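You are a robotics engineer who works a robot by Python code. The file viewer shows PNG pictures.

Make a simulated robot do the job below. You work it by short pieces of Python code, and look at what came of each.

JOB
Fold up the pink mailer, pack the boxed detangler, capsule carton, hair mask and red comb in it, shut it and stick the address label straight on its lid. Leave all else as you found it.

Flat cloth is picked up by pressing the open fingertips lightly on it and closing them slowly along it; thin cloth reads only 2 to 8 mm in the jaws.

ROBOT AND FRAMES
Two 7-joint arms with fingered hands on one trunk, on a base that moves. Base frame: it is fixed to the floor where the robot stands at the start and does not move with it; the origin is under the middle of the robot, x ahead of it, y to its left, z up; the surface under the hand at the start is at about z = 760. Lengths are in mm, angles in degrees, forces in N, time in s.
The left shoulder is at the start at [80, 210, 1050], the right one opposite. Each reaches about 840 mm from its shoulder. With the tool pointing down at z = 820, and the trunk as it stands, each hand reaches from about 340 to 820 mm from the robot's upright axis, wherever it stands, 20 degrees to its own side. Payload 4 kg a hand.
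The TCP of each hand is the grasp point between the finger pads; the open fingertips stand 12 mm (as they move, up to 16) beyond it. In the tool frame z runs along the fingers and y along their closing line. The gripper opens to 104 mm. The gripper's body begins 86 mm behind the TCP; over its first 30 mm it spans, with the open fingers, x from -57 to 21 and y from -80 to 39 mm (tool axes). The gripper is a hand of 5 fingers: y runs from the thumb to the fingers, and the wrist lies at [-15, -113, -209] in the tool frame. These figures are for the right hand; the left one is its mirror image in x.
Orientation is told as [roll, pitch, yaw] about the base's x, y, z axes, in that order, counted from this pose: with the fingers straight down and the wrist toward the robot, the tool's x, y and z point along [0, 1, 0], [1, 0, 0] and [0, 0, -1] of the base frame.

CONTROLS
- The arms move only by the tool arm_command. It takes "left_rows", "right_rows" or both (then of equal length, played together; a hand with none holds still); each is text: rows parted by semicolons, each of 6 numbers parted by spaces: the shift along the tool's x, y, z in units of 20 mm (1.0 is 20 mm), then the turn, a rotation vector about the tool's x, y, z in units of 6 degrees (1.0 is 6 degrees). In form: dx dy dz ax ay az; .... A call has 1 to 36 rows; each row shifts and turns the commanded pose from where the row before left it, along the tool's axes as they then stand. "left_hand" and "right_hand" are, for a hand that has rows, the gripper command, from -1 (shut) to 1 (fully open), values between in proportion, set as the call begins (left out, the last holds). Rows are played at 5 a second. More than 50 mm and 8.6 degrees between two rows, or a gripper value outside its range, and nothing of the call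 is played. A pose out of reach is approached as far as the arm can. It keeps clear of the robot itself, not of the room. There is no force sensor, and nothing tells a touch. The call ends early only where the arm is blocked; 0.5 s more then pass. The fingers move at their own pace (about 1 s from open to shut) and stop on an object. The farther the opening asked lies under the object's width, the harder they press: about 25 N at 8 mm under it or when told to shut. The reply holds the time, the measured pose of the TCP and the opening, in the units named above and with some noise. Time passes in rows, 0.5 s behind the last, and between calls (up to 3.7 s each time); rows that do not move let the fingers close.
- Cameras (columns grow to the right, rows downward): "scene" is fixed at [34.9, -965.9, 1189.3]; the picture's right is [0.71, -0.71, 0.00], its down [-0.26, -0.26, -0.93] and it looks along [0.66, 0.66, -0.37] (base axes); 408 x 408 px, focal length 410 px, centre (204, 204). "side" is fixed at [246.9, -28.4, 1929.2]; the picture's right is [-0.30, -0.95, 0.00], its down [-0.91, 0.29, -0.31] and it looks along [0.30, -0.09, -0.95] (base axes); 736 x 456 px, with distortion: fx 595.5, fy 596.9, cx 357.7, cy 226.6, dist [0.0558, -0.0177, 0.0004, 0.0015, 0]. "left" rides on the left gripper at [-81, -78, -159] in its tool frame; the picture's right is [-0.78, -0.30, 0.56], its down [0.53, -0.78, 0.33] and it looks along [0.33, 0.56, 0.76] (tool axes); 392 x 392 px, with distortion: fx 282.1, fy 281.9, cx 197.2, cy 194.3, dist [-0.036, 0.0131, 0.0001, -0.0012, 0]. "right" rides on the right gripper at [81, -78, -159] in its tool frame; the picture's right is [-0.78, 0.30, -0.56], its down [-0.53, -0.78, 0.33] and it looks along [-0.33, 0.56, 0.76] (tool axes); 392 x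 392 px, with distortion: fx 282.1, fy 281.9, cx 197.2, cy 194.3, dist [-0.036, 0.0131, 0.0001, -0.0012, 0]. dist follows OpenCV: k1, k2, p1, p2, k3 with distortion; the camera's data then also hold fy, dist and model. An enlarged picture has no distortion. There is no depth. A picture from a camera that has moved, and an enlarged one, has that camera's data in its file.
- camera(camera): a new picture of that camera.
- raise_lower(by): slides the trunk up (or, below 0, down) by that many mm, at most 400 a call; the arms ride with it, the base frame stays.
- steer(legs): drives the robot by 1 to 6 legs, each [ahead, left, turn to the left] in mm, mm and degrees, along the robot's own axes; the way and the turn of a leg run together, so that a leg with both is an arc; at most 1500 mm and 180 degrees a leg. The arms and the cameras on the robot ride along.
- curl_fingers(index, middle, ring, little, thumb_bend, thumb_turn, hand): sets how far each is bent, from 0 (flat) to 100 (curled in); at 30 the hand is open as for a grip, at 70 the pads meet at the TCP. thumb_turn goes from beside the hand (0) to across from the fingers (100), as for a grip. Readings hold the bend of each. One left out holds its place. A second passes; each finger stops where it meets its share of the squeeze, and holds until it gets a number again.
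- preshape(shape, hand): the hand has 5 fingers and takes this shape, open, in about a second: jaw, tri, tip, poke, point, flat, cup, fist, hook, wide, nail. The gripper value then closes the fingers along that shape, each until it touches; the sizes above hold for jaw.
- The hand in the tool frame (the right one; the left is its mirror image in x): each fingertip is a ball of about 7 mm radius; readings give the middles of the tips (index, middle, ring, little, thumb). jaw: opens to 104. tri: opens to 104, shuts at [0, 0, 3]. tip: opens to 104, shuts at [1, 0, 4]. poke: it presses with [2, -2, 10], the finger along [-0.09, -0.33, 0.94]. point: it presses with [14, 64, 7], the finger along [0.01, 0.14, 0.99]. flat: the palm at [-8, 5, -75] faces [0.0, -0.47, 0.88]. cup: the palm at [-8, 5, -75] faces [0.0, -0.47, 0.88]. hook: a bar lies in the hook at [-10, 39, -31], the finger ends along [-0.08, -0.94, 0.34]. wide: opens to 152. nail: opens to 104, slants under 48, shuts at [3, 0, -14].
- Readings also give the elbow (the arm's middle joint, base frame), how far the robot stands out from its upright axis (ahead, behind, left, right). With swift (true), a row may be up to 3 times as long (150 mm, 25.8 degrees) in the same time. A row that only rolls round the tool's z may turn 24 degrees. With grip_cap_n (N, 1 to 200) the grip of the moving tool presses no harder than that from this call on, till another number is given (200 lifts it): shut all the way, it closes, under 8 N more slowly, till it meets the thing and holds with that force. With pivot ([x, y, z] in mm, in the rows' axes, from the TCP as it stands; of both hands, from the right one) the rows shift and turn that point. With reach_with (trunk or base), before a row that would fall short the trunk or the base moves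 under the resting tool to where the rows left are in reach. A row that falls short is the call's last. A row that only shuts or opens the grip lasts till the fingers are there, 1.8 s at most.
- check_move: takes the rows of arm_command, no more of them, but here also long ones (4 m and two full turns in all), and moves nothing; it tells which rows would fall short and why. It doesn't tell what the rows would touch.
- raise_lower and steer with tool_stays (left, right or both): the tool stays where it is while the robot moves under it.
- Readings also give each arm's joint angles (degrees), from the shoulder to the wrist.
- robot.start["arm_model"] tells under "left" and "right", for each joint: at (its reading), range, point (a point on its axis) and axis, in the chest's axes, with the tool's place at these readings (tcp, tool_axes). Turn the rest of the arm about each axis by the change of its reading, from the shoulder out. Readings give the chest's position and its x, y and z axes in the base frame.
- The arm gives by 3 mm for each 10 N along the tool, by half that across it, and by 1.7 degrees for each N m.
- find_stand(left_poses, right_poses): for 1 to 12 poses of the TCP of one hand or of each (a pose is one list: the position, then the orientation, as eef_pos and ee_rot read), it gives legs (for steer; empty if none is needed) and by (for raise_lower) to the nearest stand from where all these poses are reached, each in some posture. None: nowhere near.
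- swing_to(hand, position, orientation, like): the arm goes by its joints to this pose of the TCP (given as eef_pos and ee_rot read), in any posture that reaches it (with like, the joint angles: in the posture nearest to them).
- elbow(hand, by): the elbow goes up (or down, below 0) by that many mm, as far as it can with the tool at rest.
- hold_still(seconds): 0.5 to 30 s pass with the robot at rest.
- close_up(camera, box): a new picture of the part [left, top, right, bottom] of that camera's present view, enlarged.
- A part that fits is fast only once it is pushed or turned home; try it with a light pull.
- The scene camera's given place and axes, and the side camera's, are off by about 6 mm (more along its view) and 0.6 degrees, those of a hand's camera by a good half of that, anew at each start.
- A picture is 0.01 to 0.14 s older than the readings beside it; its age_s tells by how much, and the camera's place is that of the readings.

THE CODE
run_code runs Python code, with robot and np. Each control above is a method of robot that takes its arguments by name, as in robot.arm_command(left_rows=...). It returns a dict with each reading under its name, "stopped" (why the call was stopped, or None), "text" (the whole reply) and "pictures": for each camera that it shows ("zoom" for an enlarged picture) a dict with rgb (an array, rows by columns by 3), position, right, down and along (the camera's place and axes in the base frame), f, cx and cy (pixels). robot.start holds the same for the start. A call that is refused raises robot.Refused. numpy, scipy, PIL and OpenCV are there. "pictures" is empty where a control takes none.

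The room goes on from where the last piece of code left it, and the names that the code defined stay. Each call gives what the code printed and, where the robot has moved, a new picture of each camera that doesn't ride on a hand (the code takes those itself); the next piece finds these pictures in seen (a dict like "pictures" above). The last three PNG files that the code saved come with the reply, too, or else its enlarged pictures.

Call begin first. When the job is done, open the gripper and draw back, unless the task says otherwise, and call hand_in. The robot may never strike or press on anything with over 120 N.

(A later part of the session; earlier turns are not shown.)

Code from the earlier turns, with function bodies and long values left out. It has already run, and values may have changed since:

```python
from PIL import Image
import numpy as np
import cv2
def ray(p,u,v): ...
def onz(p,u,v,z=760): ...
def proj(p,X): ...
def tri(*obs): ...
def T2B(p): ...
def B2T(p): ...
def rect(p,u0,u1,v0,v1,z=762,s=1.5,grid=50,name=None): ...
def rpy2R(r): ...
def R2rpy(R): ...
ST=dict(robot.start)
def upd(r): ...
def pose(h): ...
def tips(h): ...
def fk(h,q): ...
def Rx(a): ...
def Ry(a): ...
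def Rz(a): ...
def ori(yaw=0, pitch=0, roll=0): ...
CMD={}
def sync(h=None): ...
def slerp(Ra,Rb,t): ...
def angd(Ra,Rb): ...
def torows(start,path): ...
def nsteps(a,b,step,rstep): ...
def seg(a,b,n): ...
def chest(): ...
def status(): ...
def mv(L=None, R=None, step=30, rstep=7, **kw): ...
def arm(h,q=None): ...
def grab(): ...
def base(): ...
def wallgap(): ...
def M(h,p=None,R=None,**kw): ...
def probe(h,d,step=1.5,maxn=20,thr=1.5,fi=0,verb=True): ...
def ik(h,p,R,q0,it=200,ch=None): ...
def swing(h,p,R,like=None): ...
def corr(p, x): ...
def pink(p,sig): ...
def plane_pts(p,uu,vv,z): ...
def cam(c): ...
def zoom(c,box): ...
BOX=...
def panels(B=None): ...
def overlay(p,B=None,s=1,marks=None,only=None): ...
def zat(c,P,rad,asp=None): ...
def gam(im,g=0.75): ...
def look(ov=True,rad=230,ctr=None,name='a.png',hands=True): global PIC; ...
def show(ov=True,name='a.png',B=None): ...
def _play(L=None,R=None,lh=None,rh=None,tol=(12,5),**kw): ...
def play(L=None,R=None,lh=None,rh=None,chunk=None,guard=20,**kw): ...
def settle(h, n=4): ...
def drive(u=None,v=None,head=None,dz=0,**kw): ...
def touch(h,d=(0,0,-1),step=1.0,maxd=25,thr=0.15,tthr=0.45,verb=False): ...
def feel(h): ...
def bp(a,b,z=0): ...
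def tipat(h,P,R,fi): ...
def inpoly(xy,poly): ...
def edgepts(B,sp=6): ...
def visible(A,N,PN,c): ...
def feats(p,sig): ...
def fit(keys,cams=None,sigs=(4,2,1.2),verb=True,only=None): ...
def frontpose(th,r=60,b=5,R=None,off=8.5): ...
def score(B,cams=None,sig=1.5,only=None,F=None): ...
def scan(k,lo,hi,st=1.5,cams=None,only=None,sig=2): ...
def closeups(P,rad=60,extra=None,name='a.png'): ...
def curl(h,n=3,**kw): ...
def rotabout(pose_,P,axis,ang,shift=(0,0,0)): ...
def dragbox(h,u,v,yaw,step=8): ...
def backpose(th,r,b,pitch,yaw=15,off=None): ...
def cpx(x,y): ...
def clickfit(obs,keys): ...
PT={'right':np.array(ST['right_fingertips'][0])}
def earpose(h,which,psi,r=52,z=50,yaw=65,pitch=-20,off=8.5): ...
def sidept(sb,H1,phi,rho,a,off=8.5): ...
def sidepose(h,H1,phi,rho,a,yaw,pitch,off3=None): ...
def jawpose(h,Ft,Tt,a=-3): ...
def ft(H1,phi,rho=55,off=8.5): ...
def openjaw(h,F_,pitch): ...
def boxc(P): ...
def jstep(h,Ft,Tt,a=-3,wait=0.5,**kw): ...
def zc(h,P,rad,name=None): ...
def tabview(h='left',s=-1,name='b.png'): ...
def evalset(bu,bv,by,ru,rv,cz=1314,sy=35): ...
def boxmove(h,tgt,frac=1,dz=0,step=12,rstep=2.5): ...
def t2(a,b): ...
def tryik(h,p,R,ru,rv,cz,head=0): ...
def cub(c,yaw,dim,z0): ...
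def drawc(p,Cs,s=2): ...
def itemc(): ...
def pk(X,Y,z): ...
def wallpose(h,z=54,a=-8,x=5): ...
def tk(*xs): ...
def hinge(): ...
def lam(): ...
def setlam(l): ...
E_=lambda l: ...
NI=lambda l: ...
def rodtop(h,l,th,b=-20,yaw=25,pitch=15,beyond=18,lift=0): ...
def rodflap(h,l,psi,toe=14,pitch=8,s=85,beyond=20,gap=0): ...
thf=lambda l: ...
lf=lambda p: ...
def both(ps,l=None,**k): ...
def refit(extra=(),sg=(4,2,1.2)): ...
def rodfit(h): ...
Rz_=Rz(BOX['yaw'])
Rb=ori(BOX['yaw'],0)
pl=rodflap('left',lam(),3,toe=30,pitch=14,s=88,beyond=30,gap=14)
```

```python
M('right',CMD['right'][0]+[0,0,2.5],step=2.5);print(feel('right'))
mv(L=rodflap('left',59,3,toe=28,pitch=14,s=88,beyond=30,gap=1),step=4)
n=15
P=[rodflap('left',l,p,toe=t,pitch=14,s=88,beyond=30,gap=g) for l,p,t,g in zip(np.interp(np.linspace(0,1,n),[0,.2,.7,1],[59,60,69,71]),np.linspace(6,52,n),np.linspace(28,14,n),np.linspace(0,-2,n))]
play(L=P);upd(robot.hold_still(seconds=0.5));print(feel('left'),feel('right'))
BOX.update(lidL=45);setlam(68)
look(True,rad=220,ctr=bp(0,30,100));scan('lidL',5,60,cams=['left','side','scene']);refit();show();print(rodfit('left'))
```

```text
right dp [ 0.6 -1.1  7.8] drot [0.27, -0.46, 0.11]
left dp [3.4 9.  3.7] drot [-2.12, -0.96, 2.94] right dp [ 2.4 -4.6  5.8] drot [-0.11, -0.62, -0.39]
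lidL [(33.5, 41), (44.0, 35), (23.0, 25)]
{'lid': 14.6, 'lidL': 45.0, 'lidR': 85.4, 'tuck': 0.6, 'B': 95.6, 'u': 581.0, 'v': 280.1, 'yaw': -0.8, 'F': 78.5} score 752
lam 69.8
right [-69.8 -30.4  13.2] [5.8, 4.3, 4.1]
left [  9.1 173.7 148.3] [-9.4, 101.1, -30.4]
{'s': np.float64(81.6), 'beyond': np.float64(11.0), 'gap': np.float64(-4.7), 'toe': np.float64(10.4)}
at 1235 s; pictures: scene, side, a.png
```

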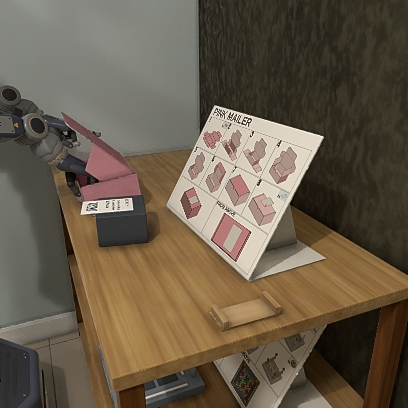

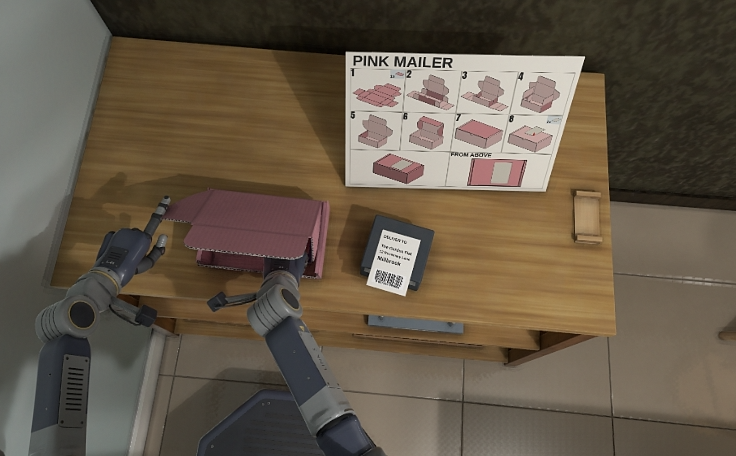

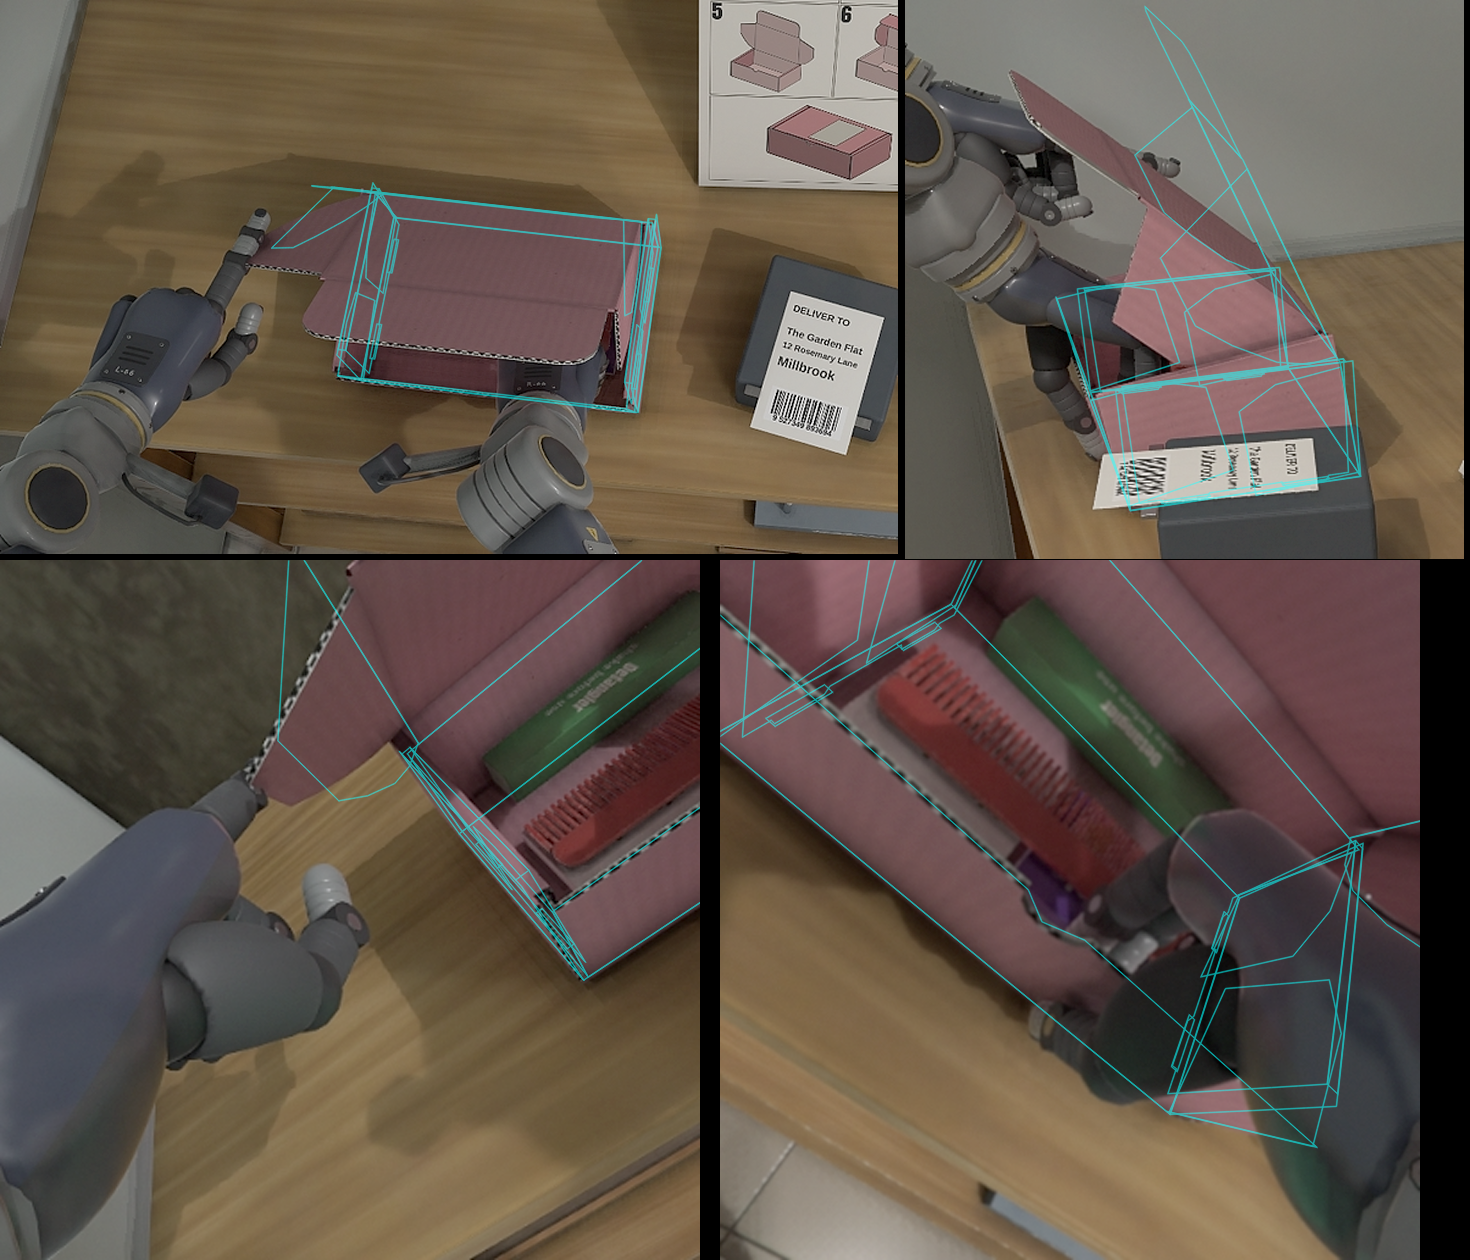

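```python
M('left',CMD['left'][0]+[0,20,0],step=5);M('left',CMD['left'][0]+[-5,22,5],step=6);print(feel('left'),feel('right'),wallgap())
BOX.update(lidL=0,B=93,F=85);setlam(50)
look(True,rad=220,ctr=bp(0,30,100));scan('lid',20,60);refit(['pitch','roll']);show()
```

```text
left dp [ 0.4 -1.4  1. ] drot [0.04, -0.31, 0.27] right dp [ 2.  -2.3  6.3] drot [0.17, -0.48, -0.19] 96.46320145308061
lid [(48.5, 252), (35.0, 250), (59.0, 221)]
{'lid': 46.3, 'lidL': -9.3, 'lidR': 85.3, 'tuck': 2.9, 'B': 93.5, 'u': 578.4, 'v': 282.6, 'yaw': 0.8, 'F': 87.1, 'pitch': -0.1, 'roll': -1.1} score 745
lam 40.2
right [-68.9 -27.1  13.8] [7.3, 4.1, 4.0]
left [  3.1 195.9 139.2] [-11.0, 93.5, -22.5]
at 1238 s; pictures: scene, side, a.png
```

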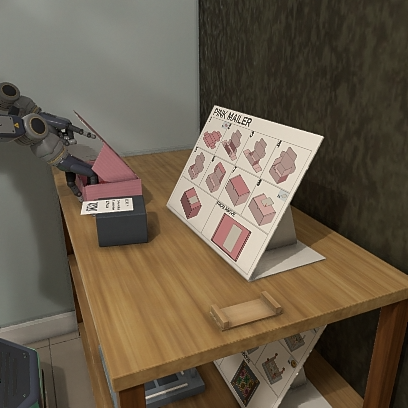

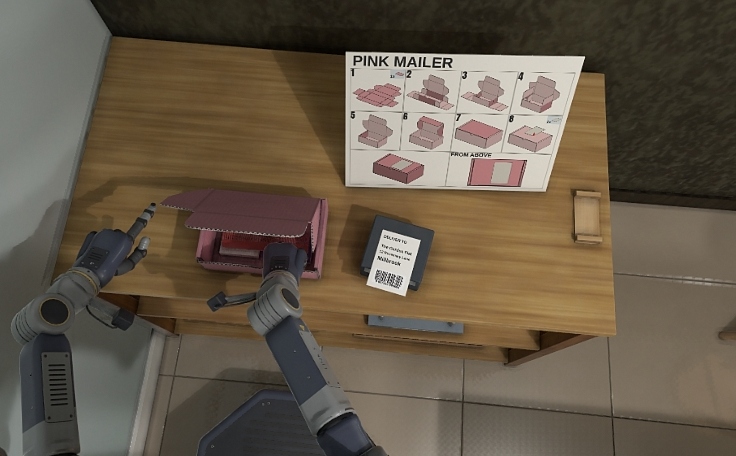

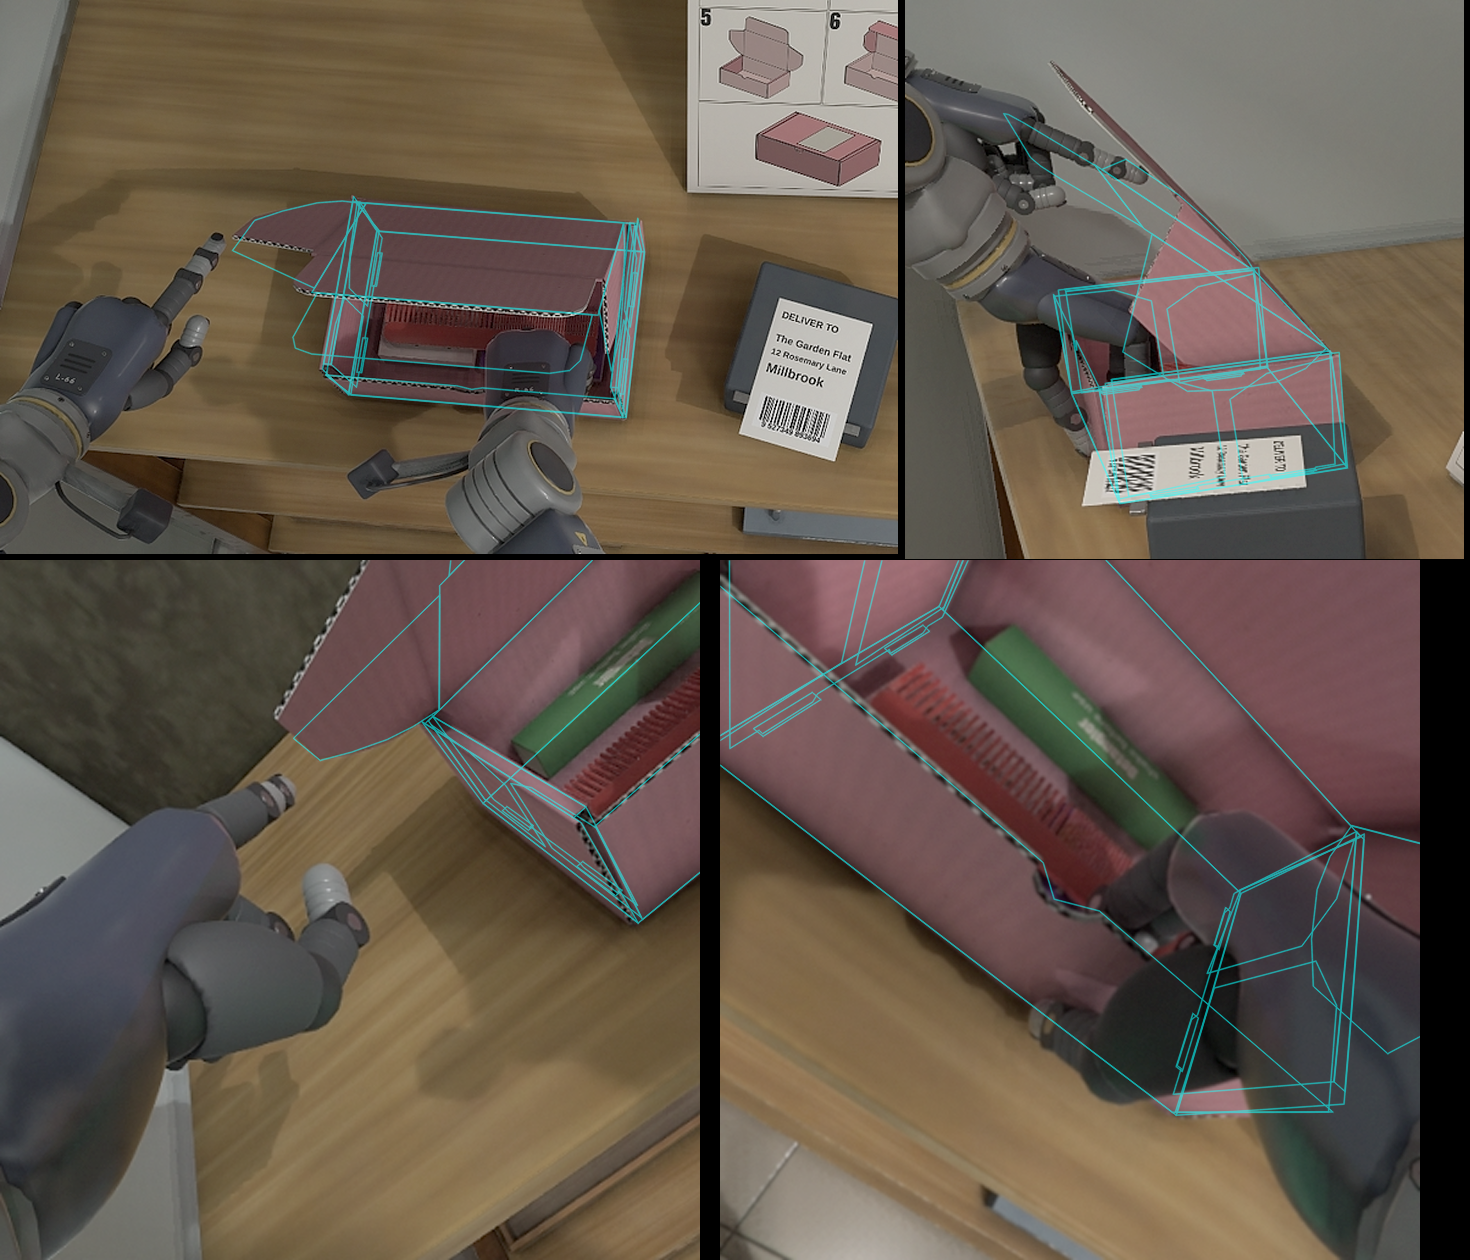

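```python
BOX.update(pitch=0,roll=0,lidL=0,B=93.5,tuck=4);setlam(52);refit(sg=(3,1.5))
def lidpush(h,l,s=118,b=78,toe=45,pitch=25,off=8.5):
    sb=1 if h=='left' else -1;q=hinge()+s*E_(l)+off*NI(l)
    return tipat(h,bp(q[0],sb*b,q[1]),ori(BOX['yaw']-sb*toe,pitch),PT[h])
l0=lam();ps=lidpush('left',l0,off=22)
mv(L=(CMD['left'][0]+[-55,-5,10],None),step=15)
mv(L=(ps[0]+Rz(BOX['yaw'])@[-35,50,5],ps[1]),step=15);print(wallgap())
mv(L=ps,step=12);print(settle('left'),wallgap())
show(name='b.png')
look(False,rad=220,ctr=bp(0,30,100))
```

```text
{'lid': 35.6, 'lidL': 1.4, 'lidR': 87.3, 'tuck': -0.3, 'B': 92.5, 'u': 578.3, 'v': 283.2, 'yaw': 0.8, 'F': 87.8} score 827
lam 51.8
right [-68.9 -27.7  13.8] [7.3, 4.1, 4.0]
left [  3.2 195.3 139.2] [-11.0, 93.5, -22.5]
34.0427827290996
[ 1.2 -1.7 -0.1] 83.4066757078424
at 1246 s; pictures: scene, side, b.png, a.png
```

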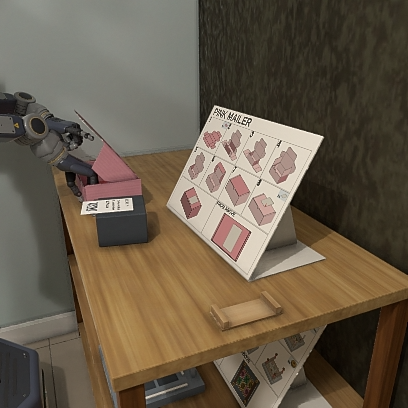

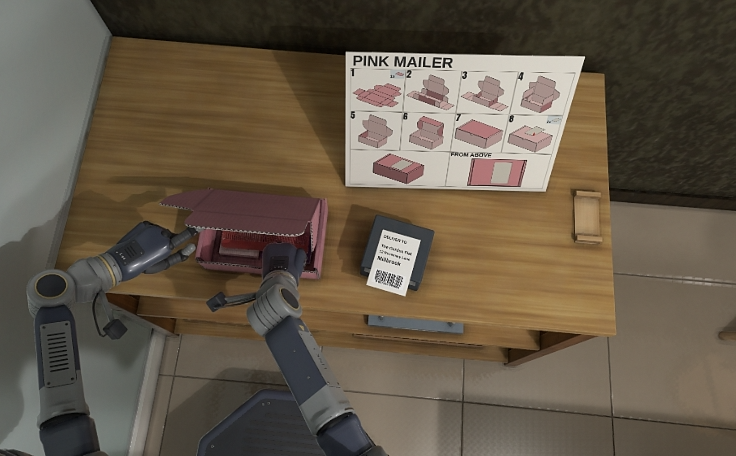

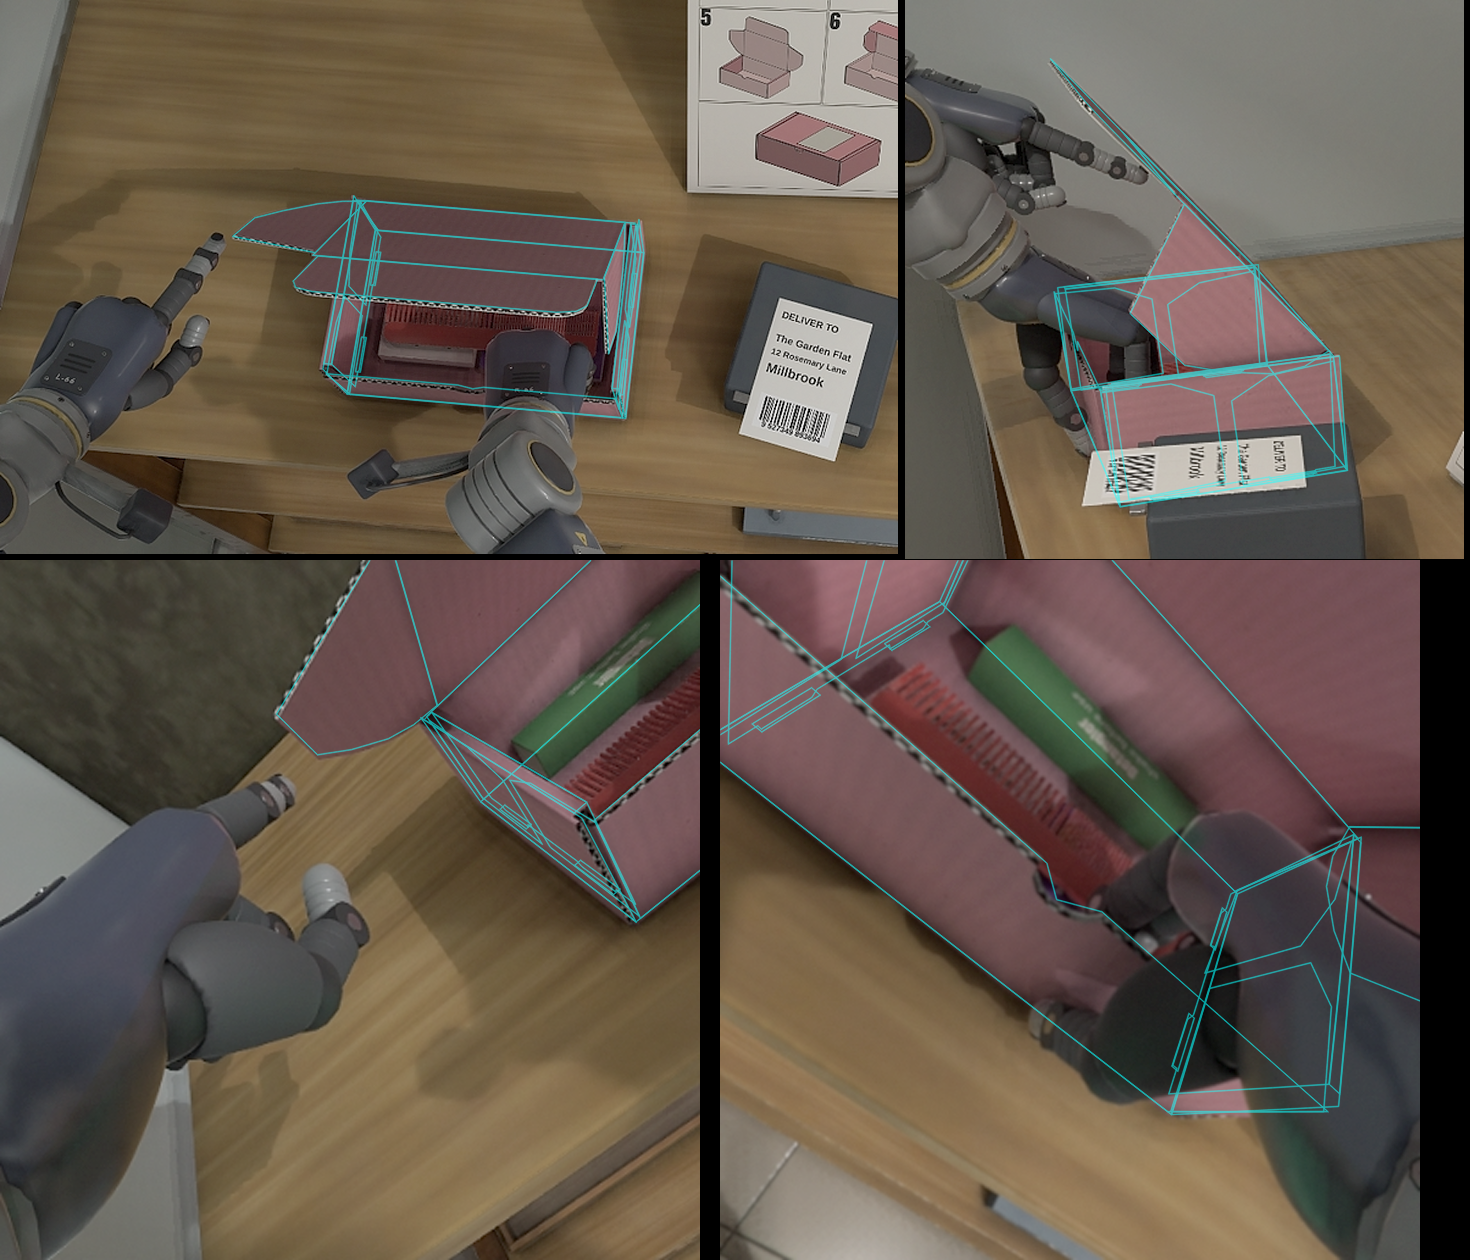

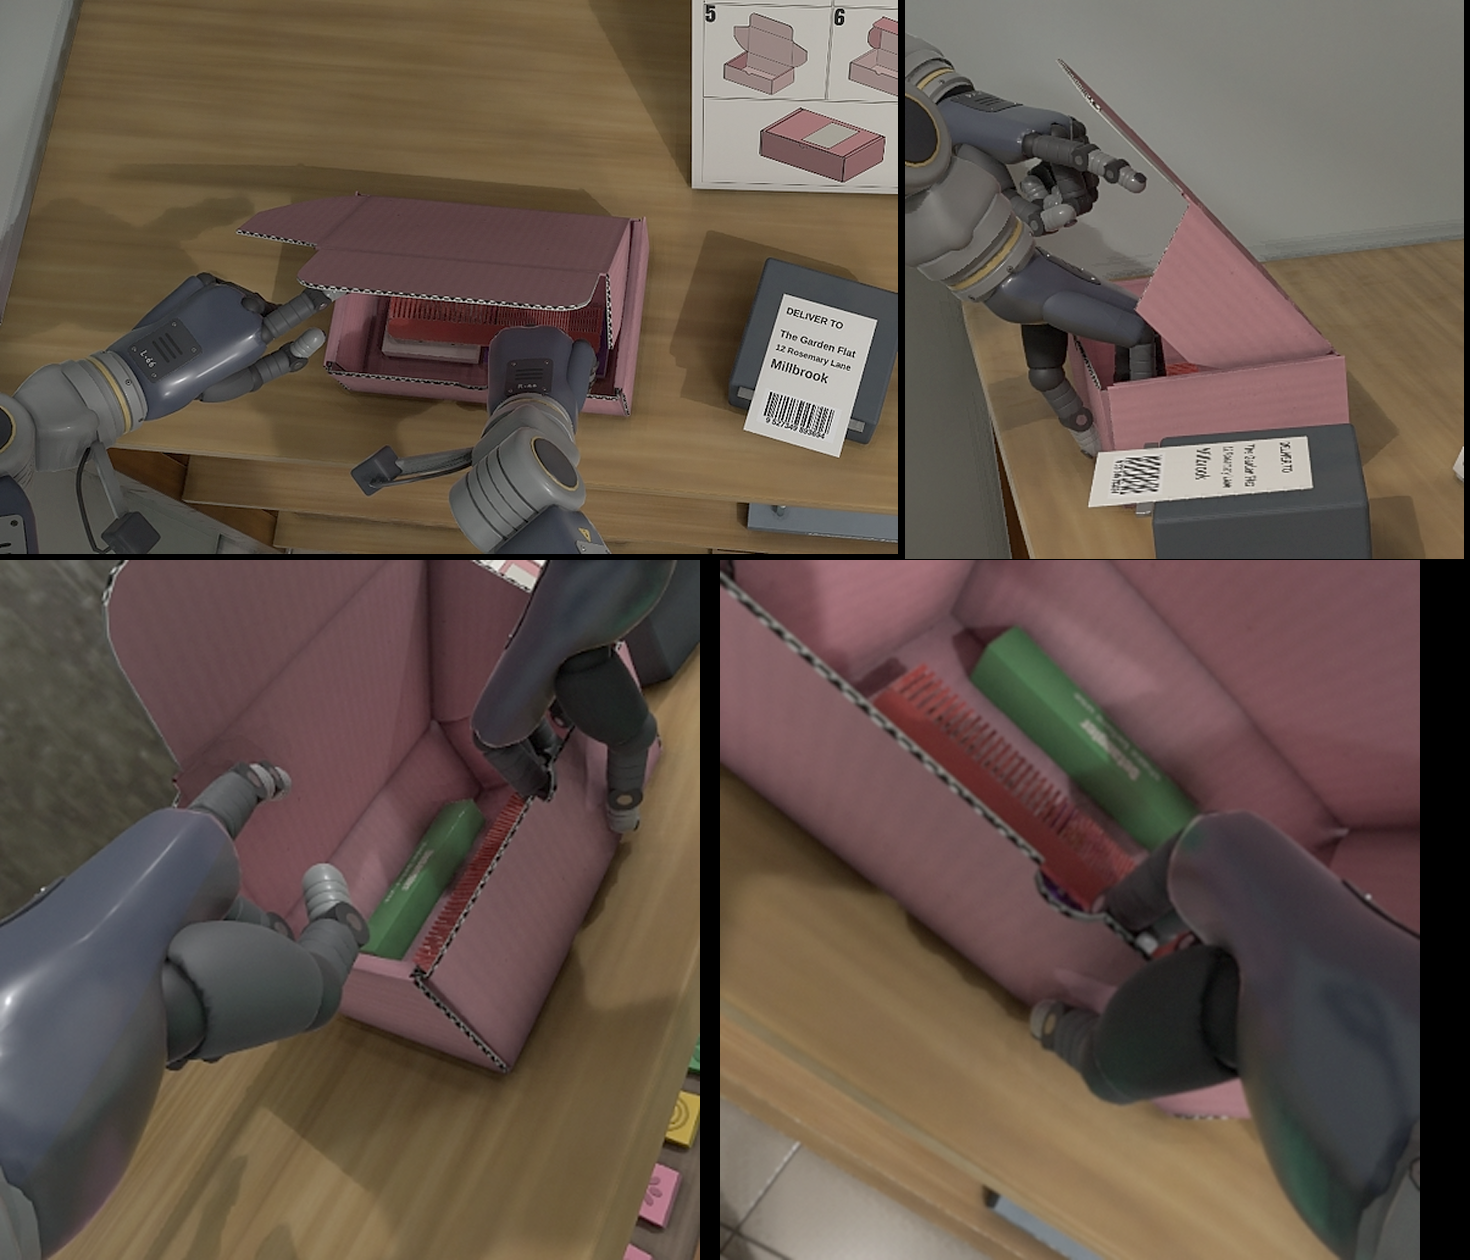

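```python
mv(L=lidpush('left',52),step=5)
ims=[]
l=52
for l1 in (64,68,72,76):
    play(L=[lidpush('left',x) for x in np.linspace(l,l1,4)[1:]]);l=l1
    ims.append(cv2.resize(gam(zat('side',bp(20,-110,120),70)['rgb']),(442,272)))
    ims.append(cv2.resize(gam(zat('scene',bp(30,-110,120),100)['rgb']),(272,272)))
Image.fromarray(np.vstack([np.hstack(ims[:4]),np.hstack(ims[4:])])).save('c.png')
BOX['B']=89
play(L=[lidpush('left',x) for x in np.arange(79,105,3)]);print(feel('left'),feel('right'))
setlam(103);BOX['lidR']=68
look(True,rad=230,ctr=bp(20,0,130),name='b.png');refit();show(name='b.png')
play(L=[lidpush('left',x,off=8.5+(100-x)*0.3) for x in np.arange(100,59,-4)])
setlam(72)
look(True,rad=230,ctr=bp(20,0,130));scan('lid',0,35);refit();show()
```

```text
left dp [-0.4  0.5 -1. ] drot [0.33, -0.18, -0.16] right dp [ 2.3 -1.   6.7] drot [0.39, -0.55, -0.09]
{'lid': -19.9, 'lidL': 1.8, 'lidR': 80.4, 'tuck': 2.9, 'B': 94.4, 'u': 581.3, 'v': 284.7, 'yaw': 0.7, 'F': 84.5} score 1105
lam 105.5
right [-70.7 -30.5  14. ] [4.7, 4.5, 4.3]
left [ 90.   75.5 203.1] [-11.8, 100.3, -31.1]
lid [(0.0, 230), (13.5, 221), (22.5, 211)]
{'lid': -6.0, 'lidL': 3.0, 'lidR': 78.5, 'tuck': 3.1, 'B': 93.8, 'u': 581.3, 'v': 286.4, 'yaw': 0.8, 'F': 84.0} score 1086
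lam 92.2
right [-70.7 -32.1  13.9] [4.7, 4.5, 4.3]
left [-10.   74.1 173.8] [-12.6, 97.5, -27.4]
at 1264 s; pictures: scene, side, c.png, b.png, a.png
```

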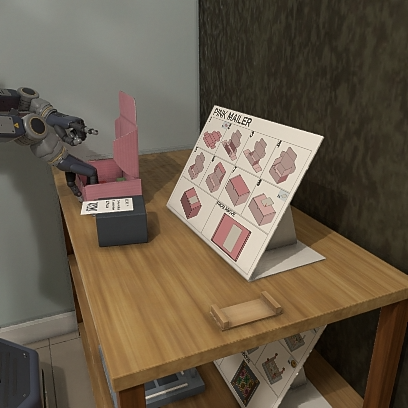

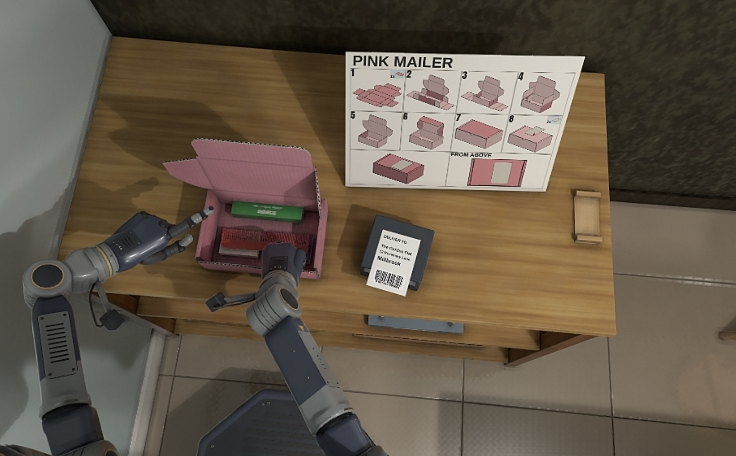

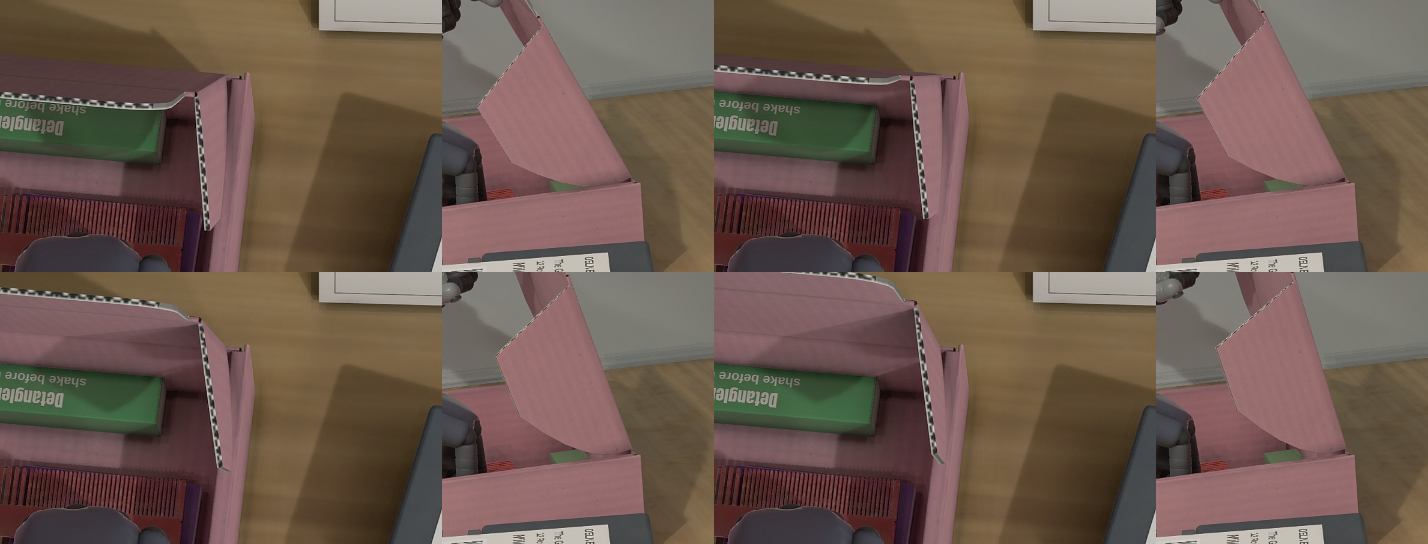

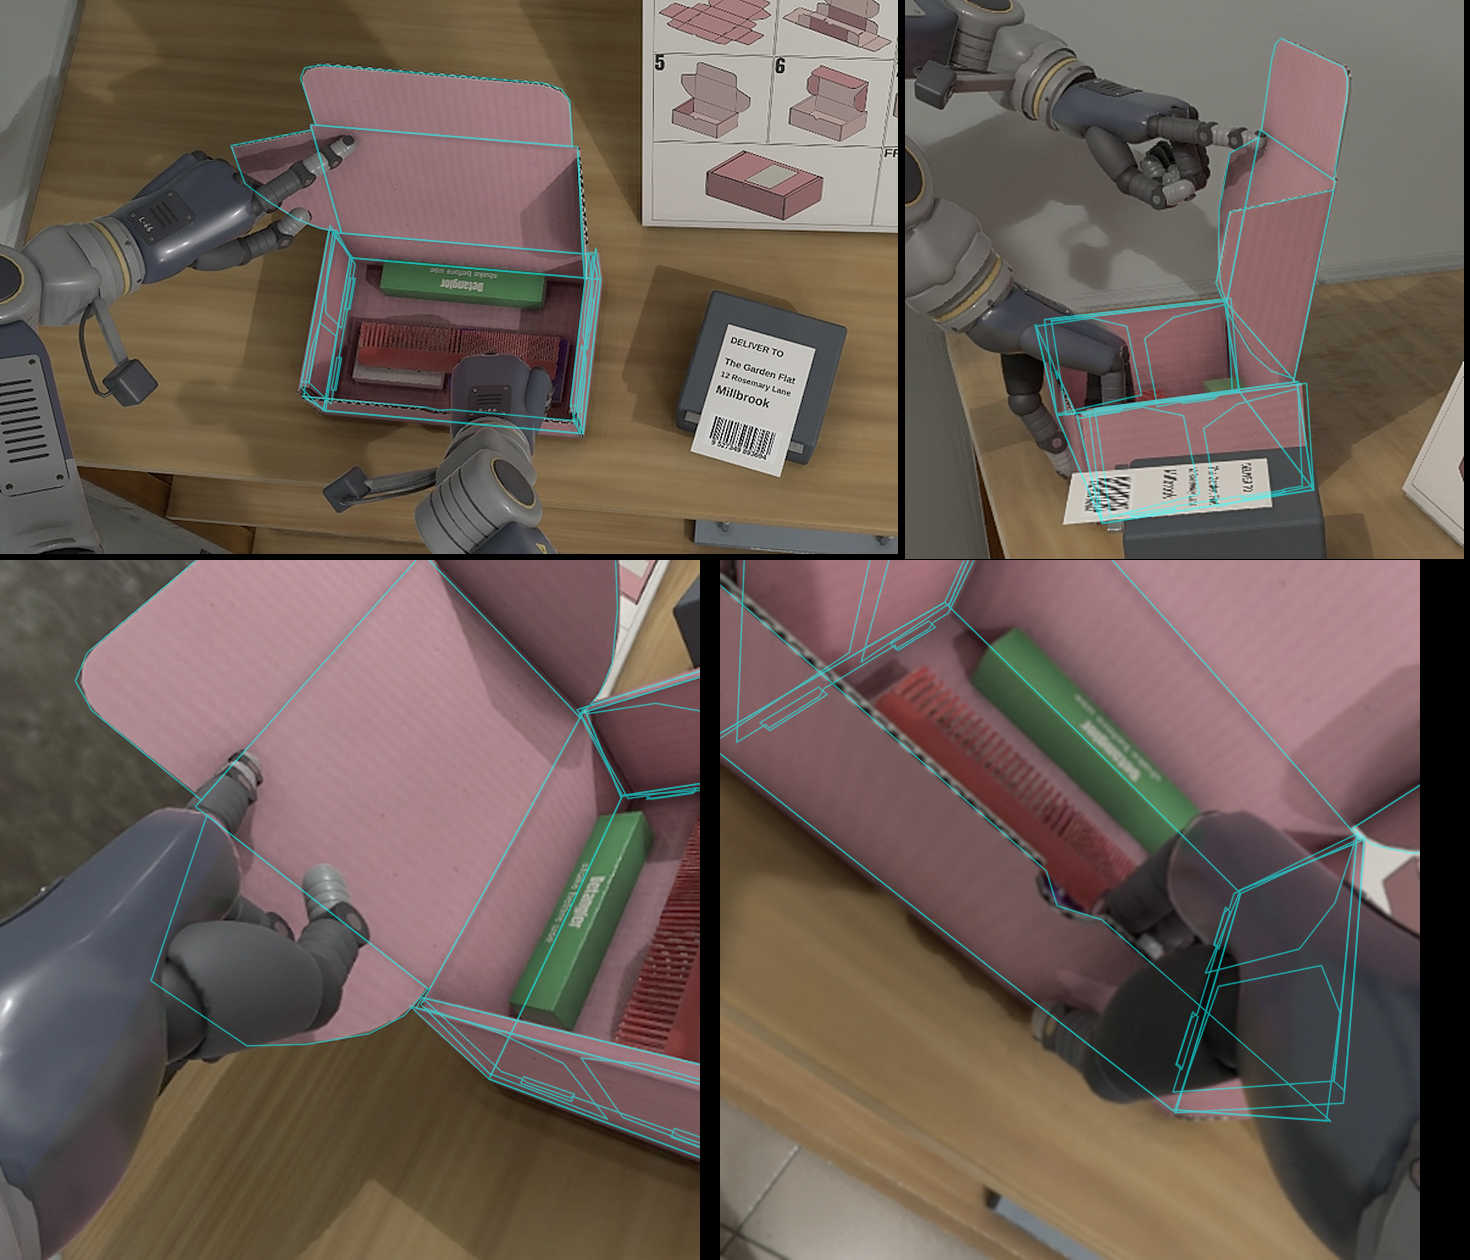

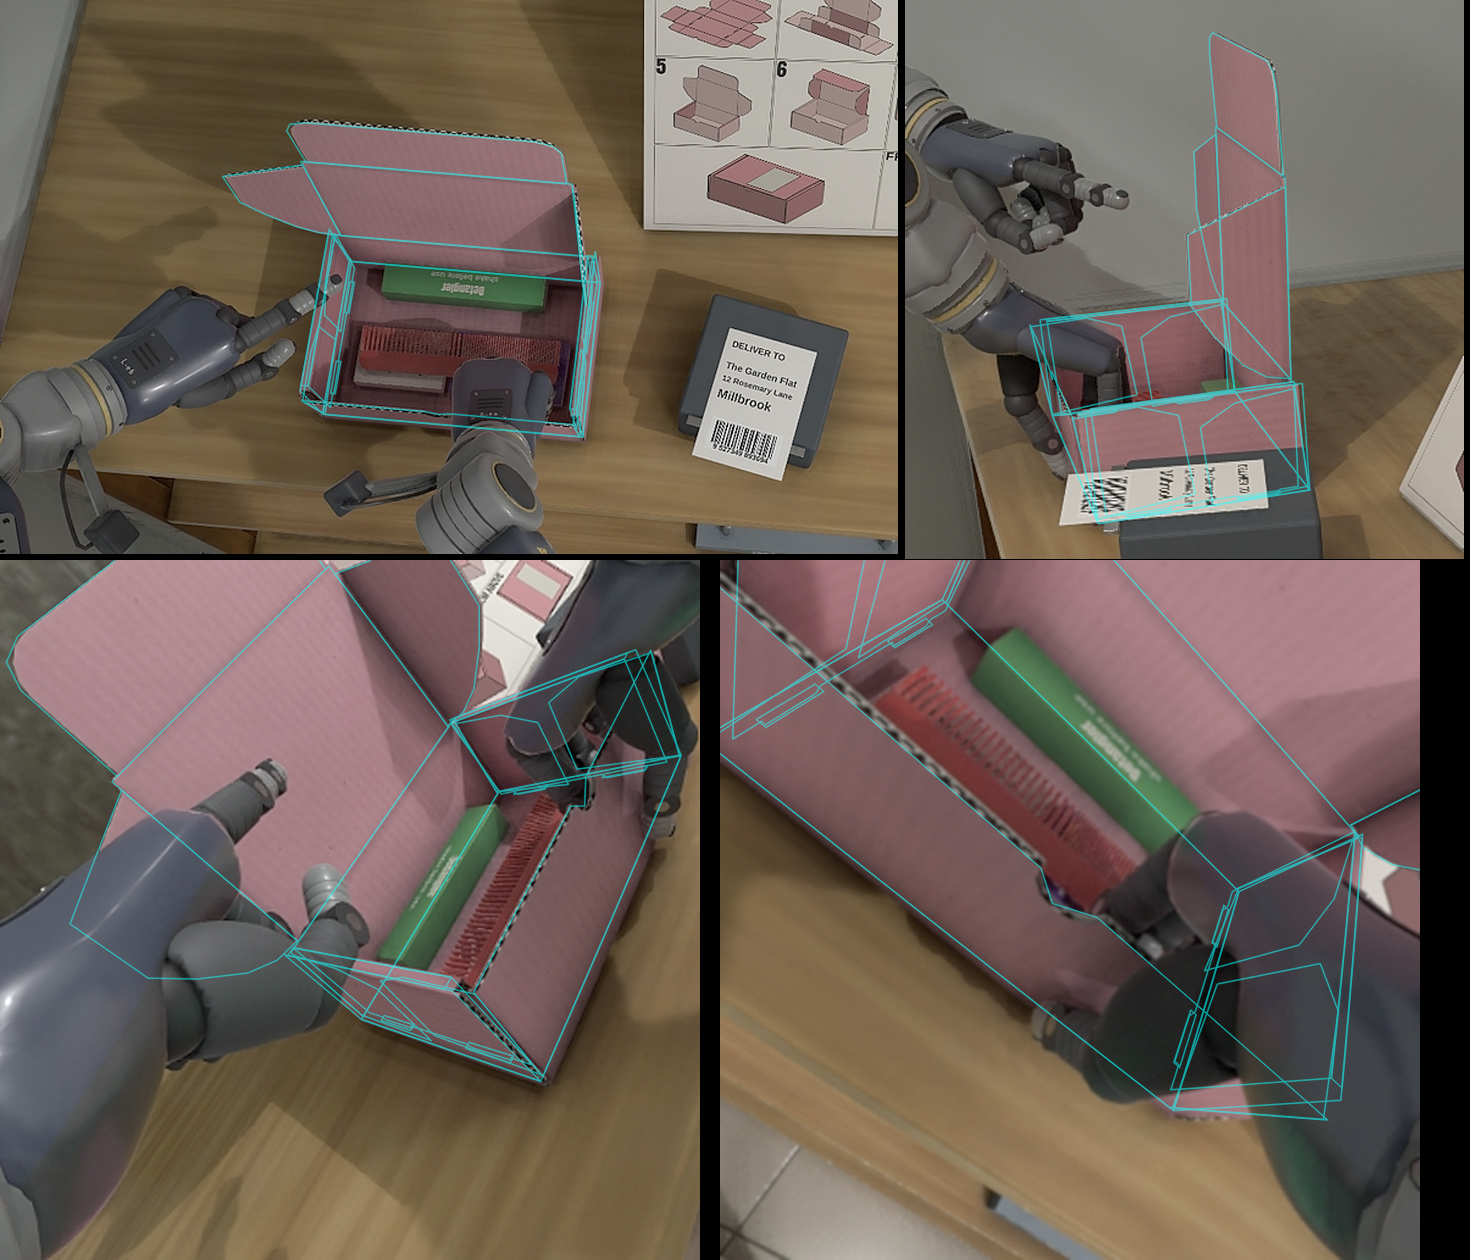

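```python
status();print(base())
look(True,name='a.png')
show(False,name='b.png')
```

```text
left p [524.3 423.2 868.2] err [-0.1 -1.  -0.6] 0.5 elb [ 127.2  432.4 1031.7] q [-13   1  39  81  62 -69 -89] gap 52.7
right p [507.2 248.  778.4] err [ 2.3 -1.   6.6] 0.6 elb [ 152.8   40.6 1033.5] q [-40   8   4  69 -24 -45  40] gap 0.0
(array([ 59.3, 234. ,   0. ]), -0.40000000000000213)
at 1264 s; pictures: a.png, b.png
```

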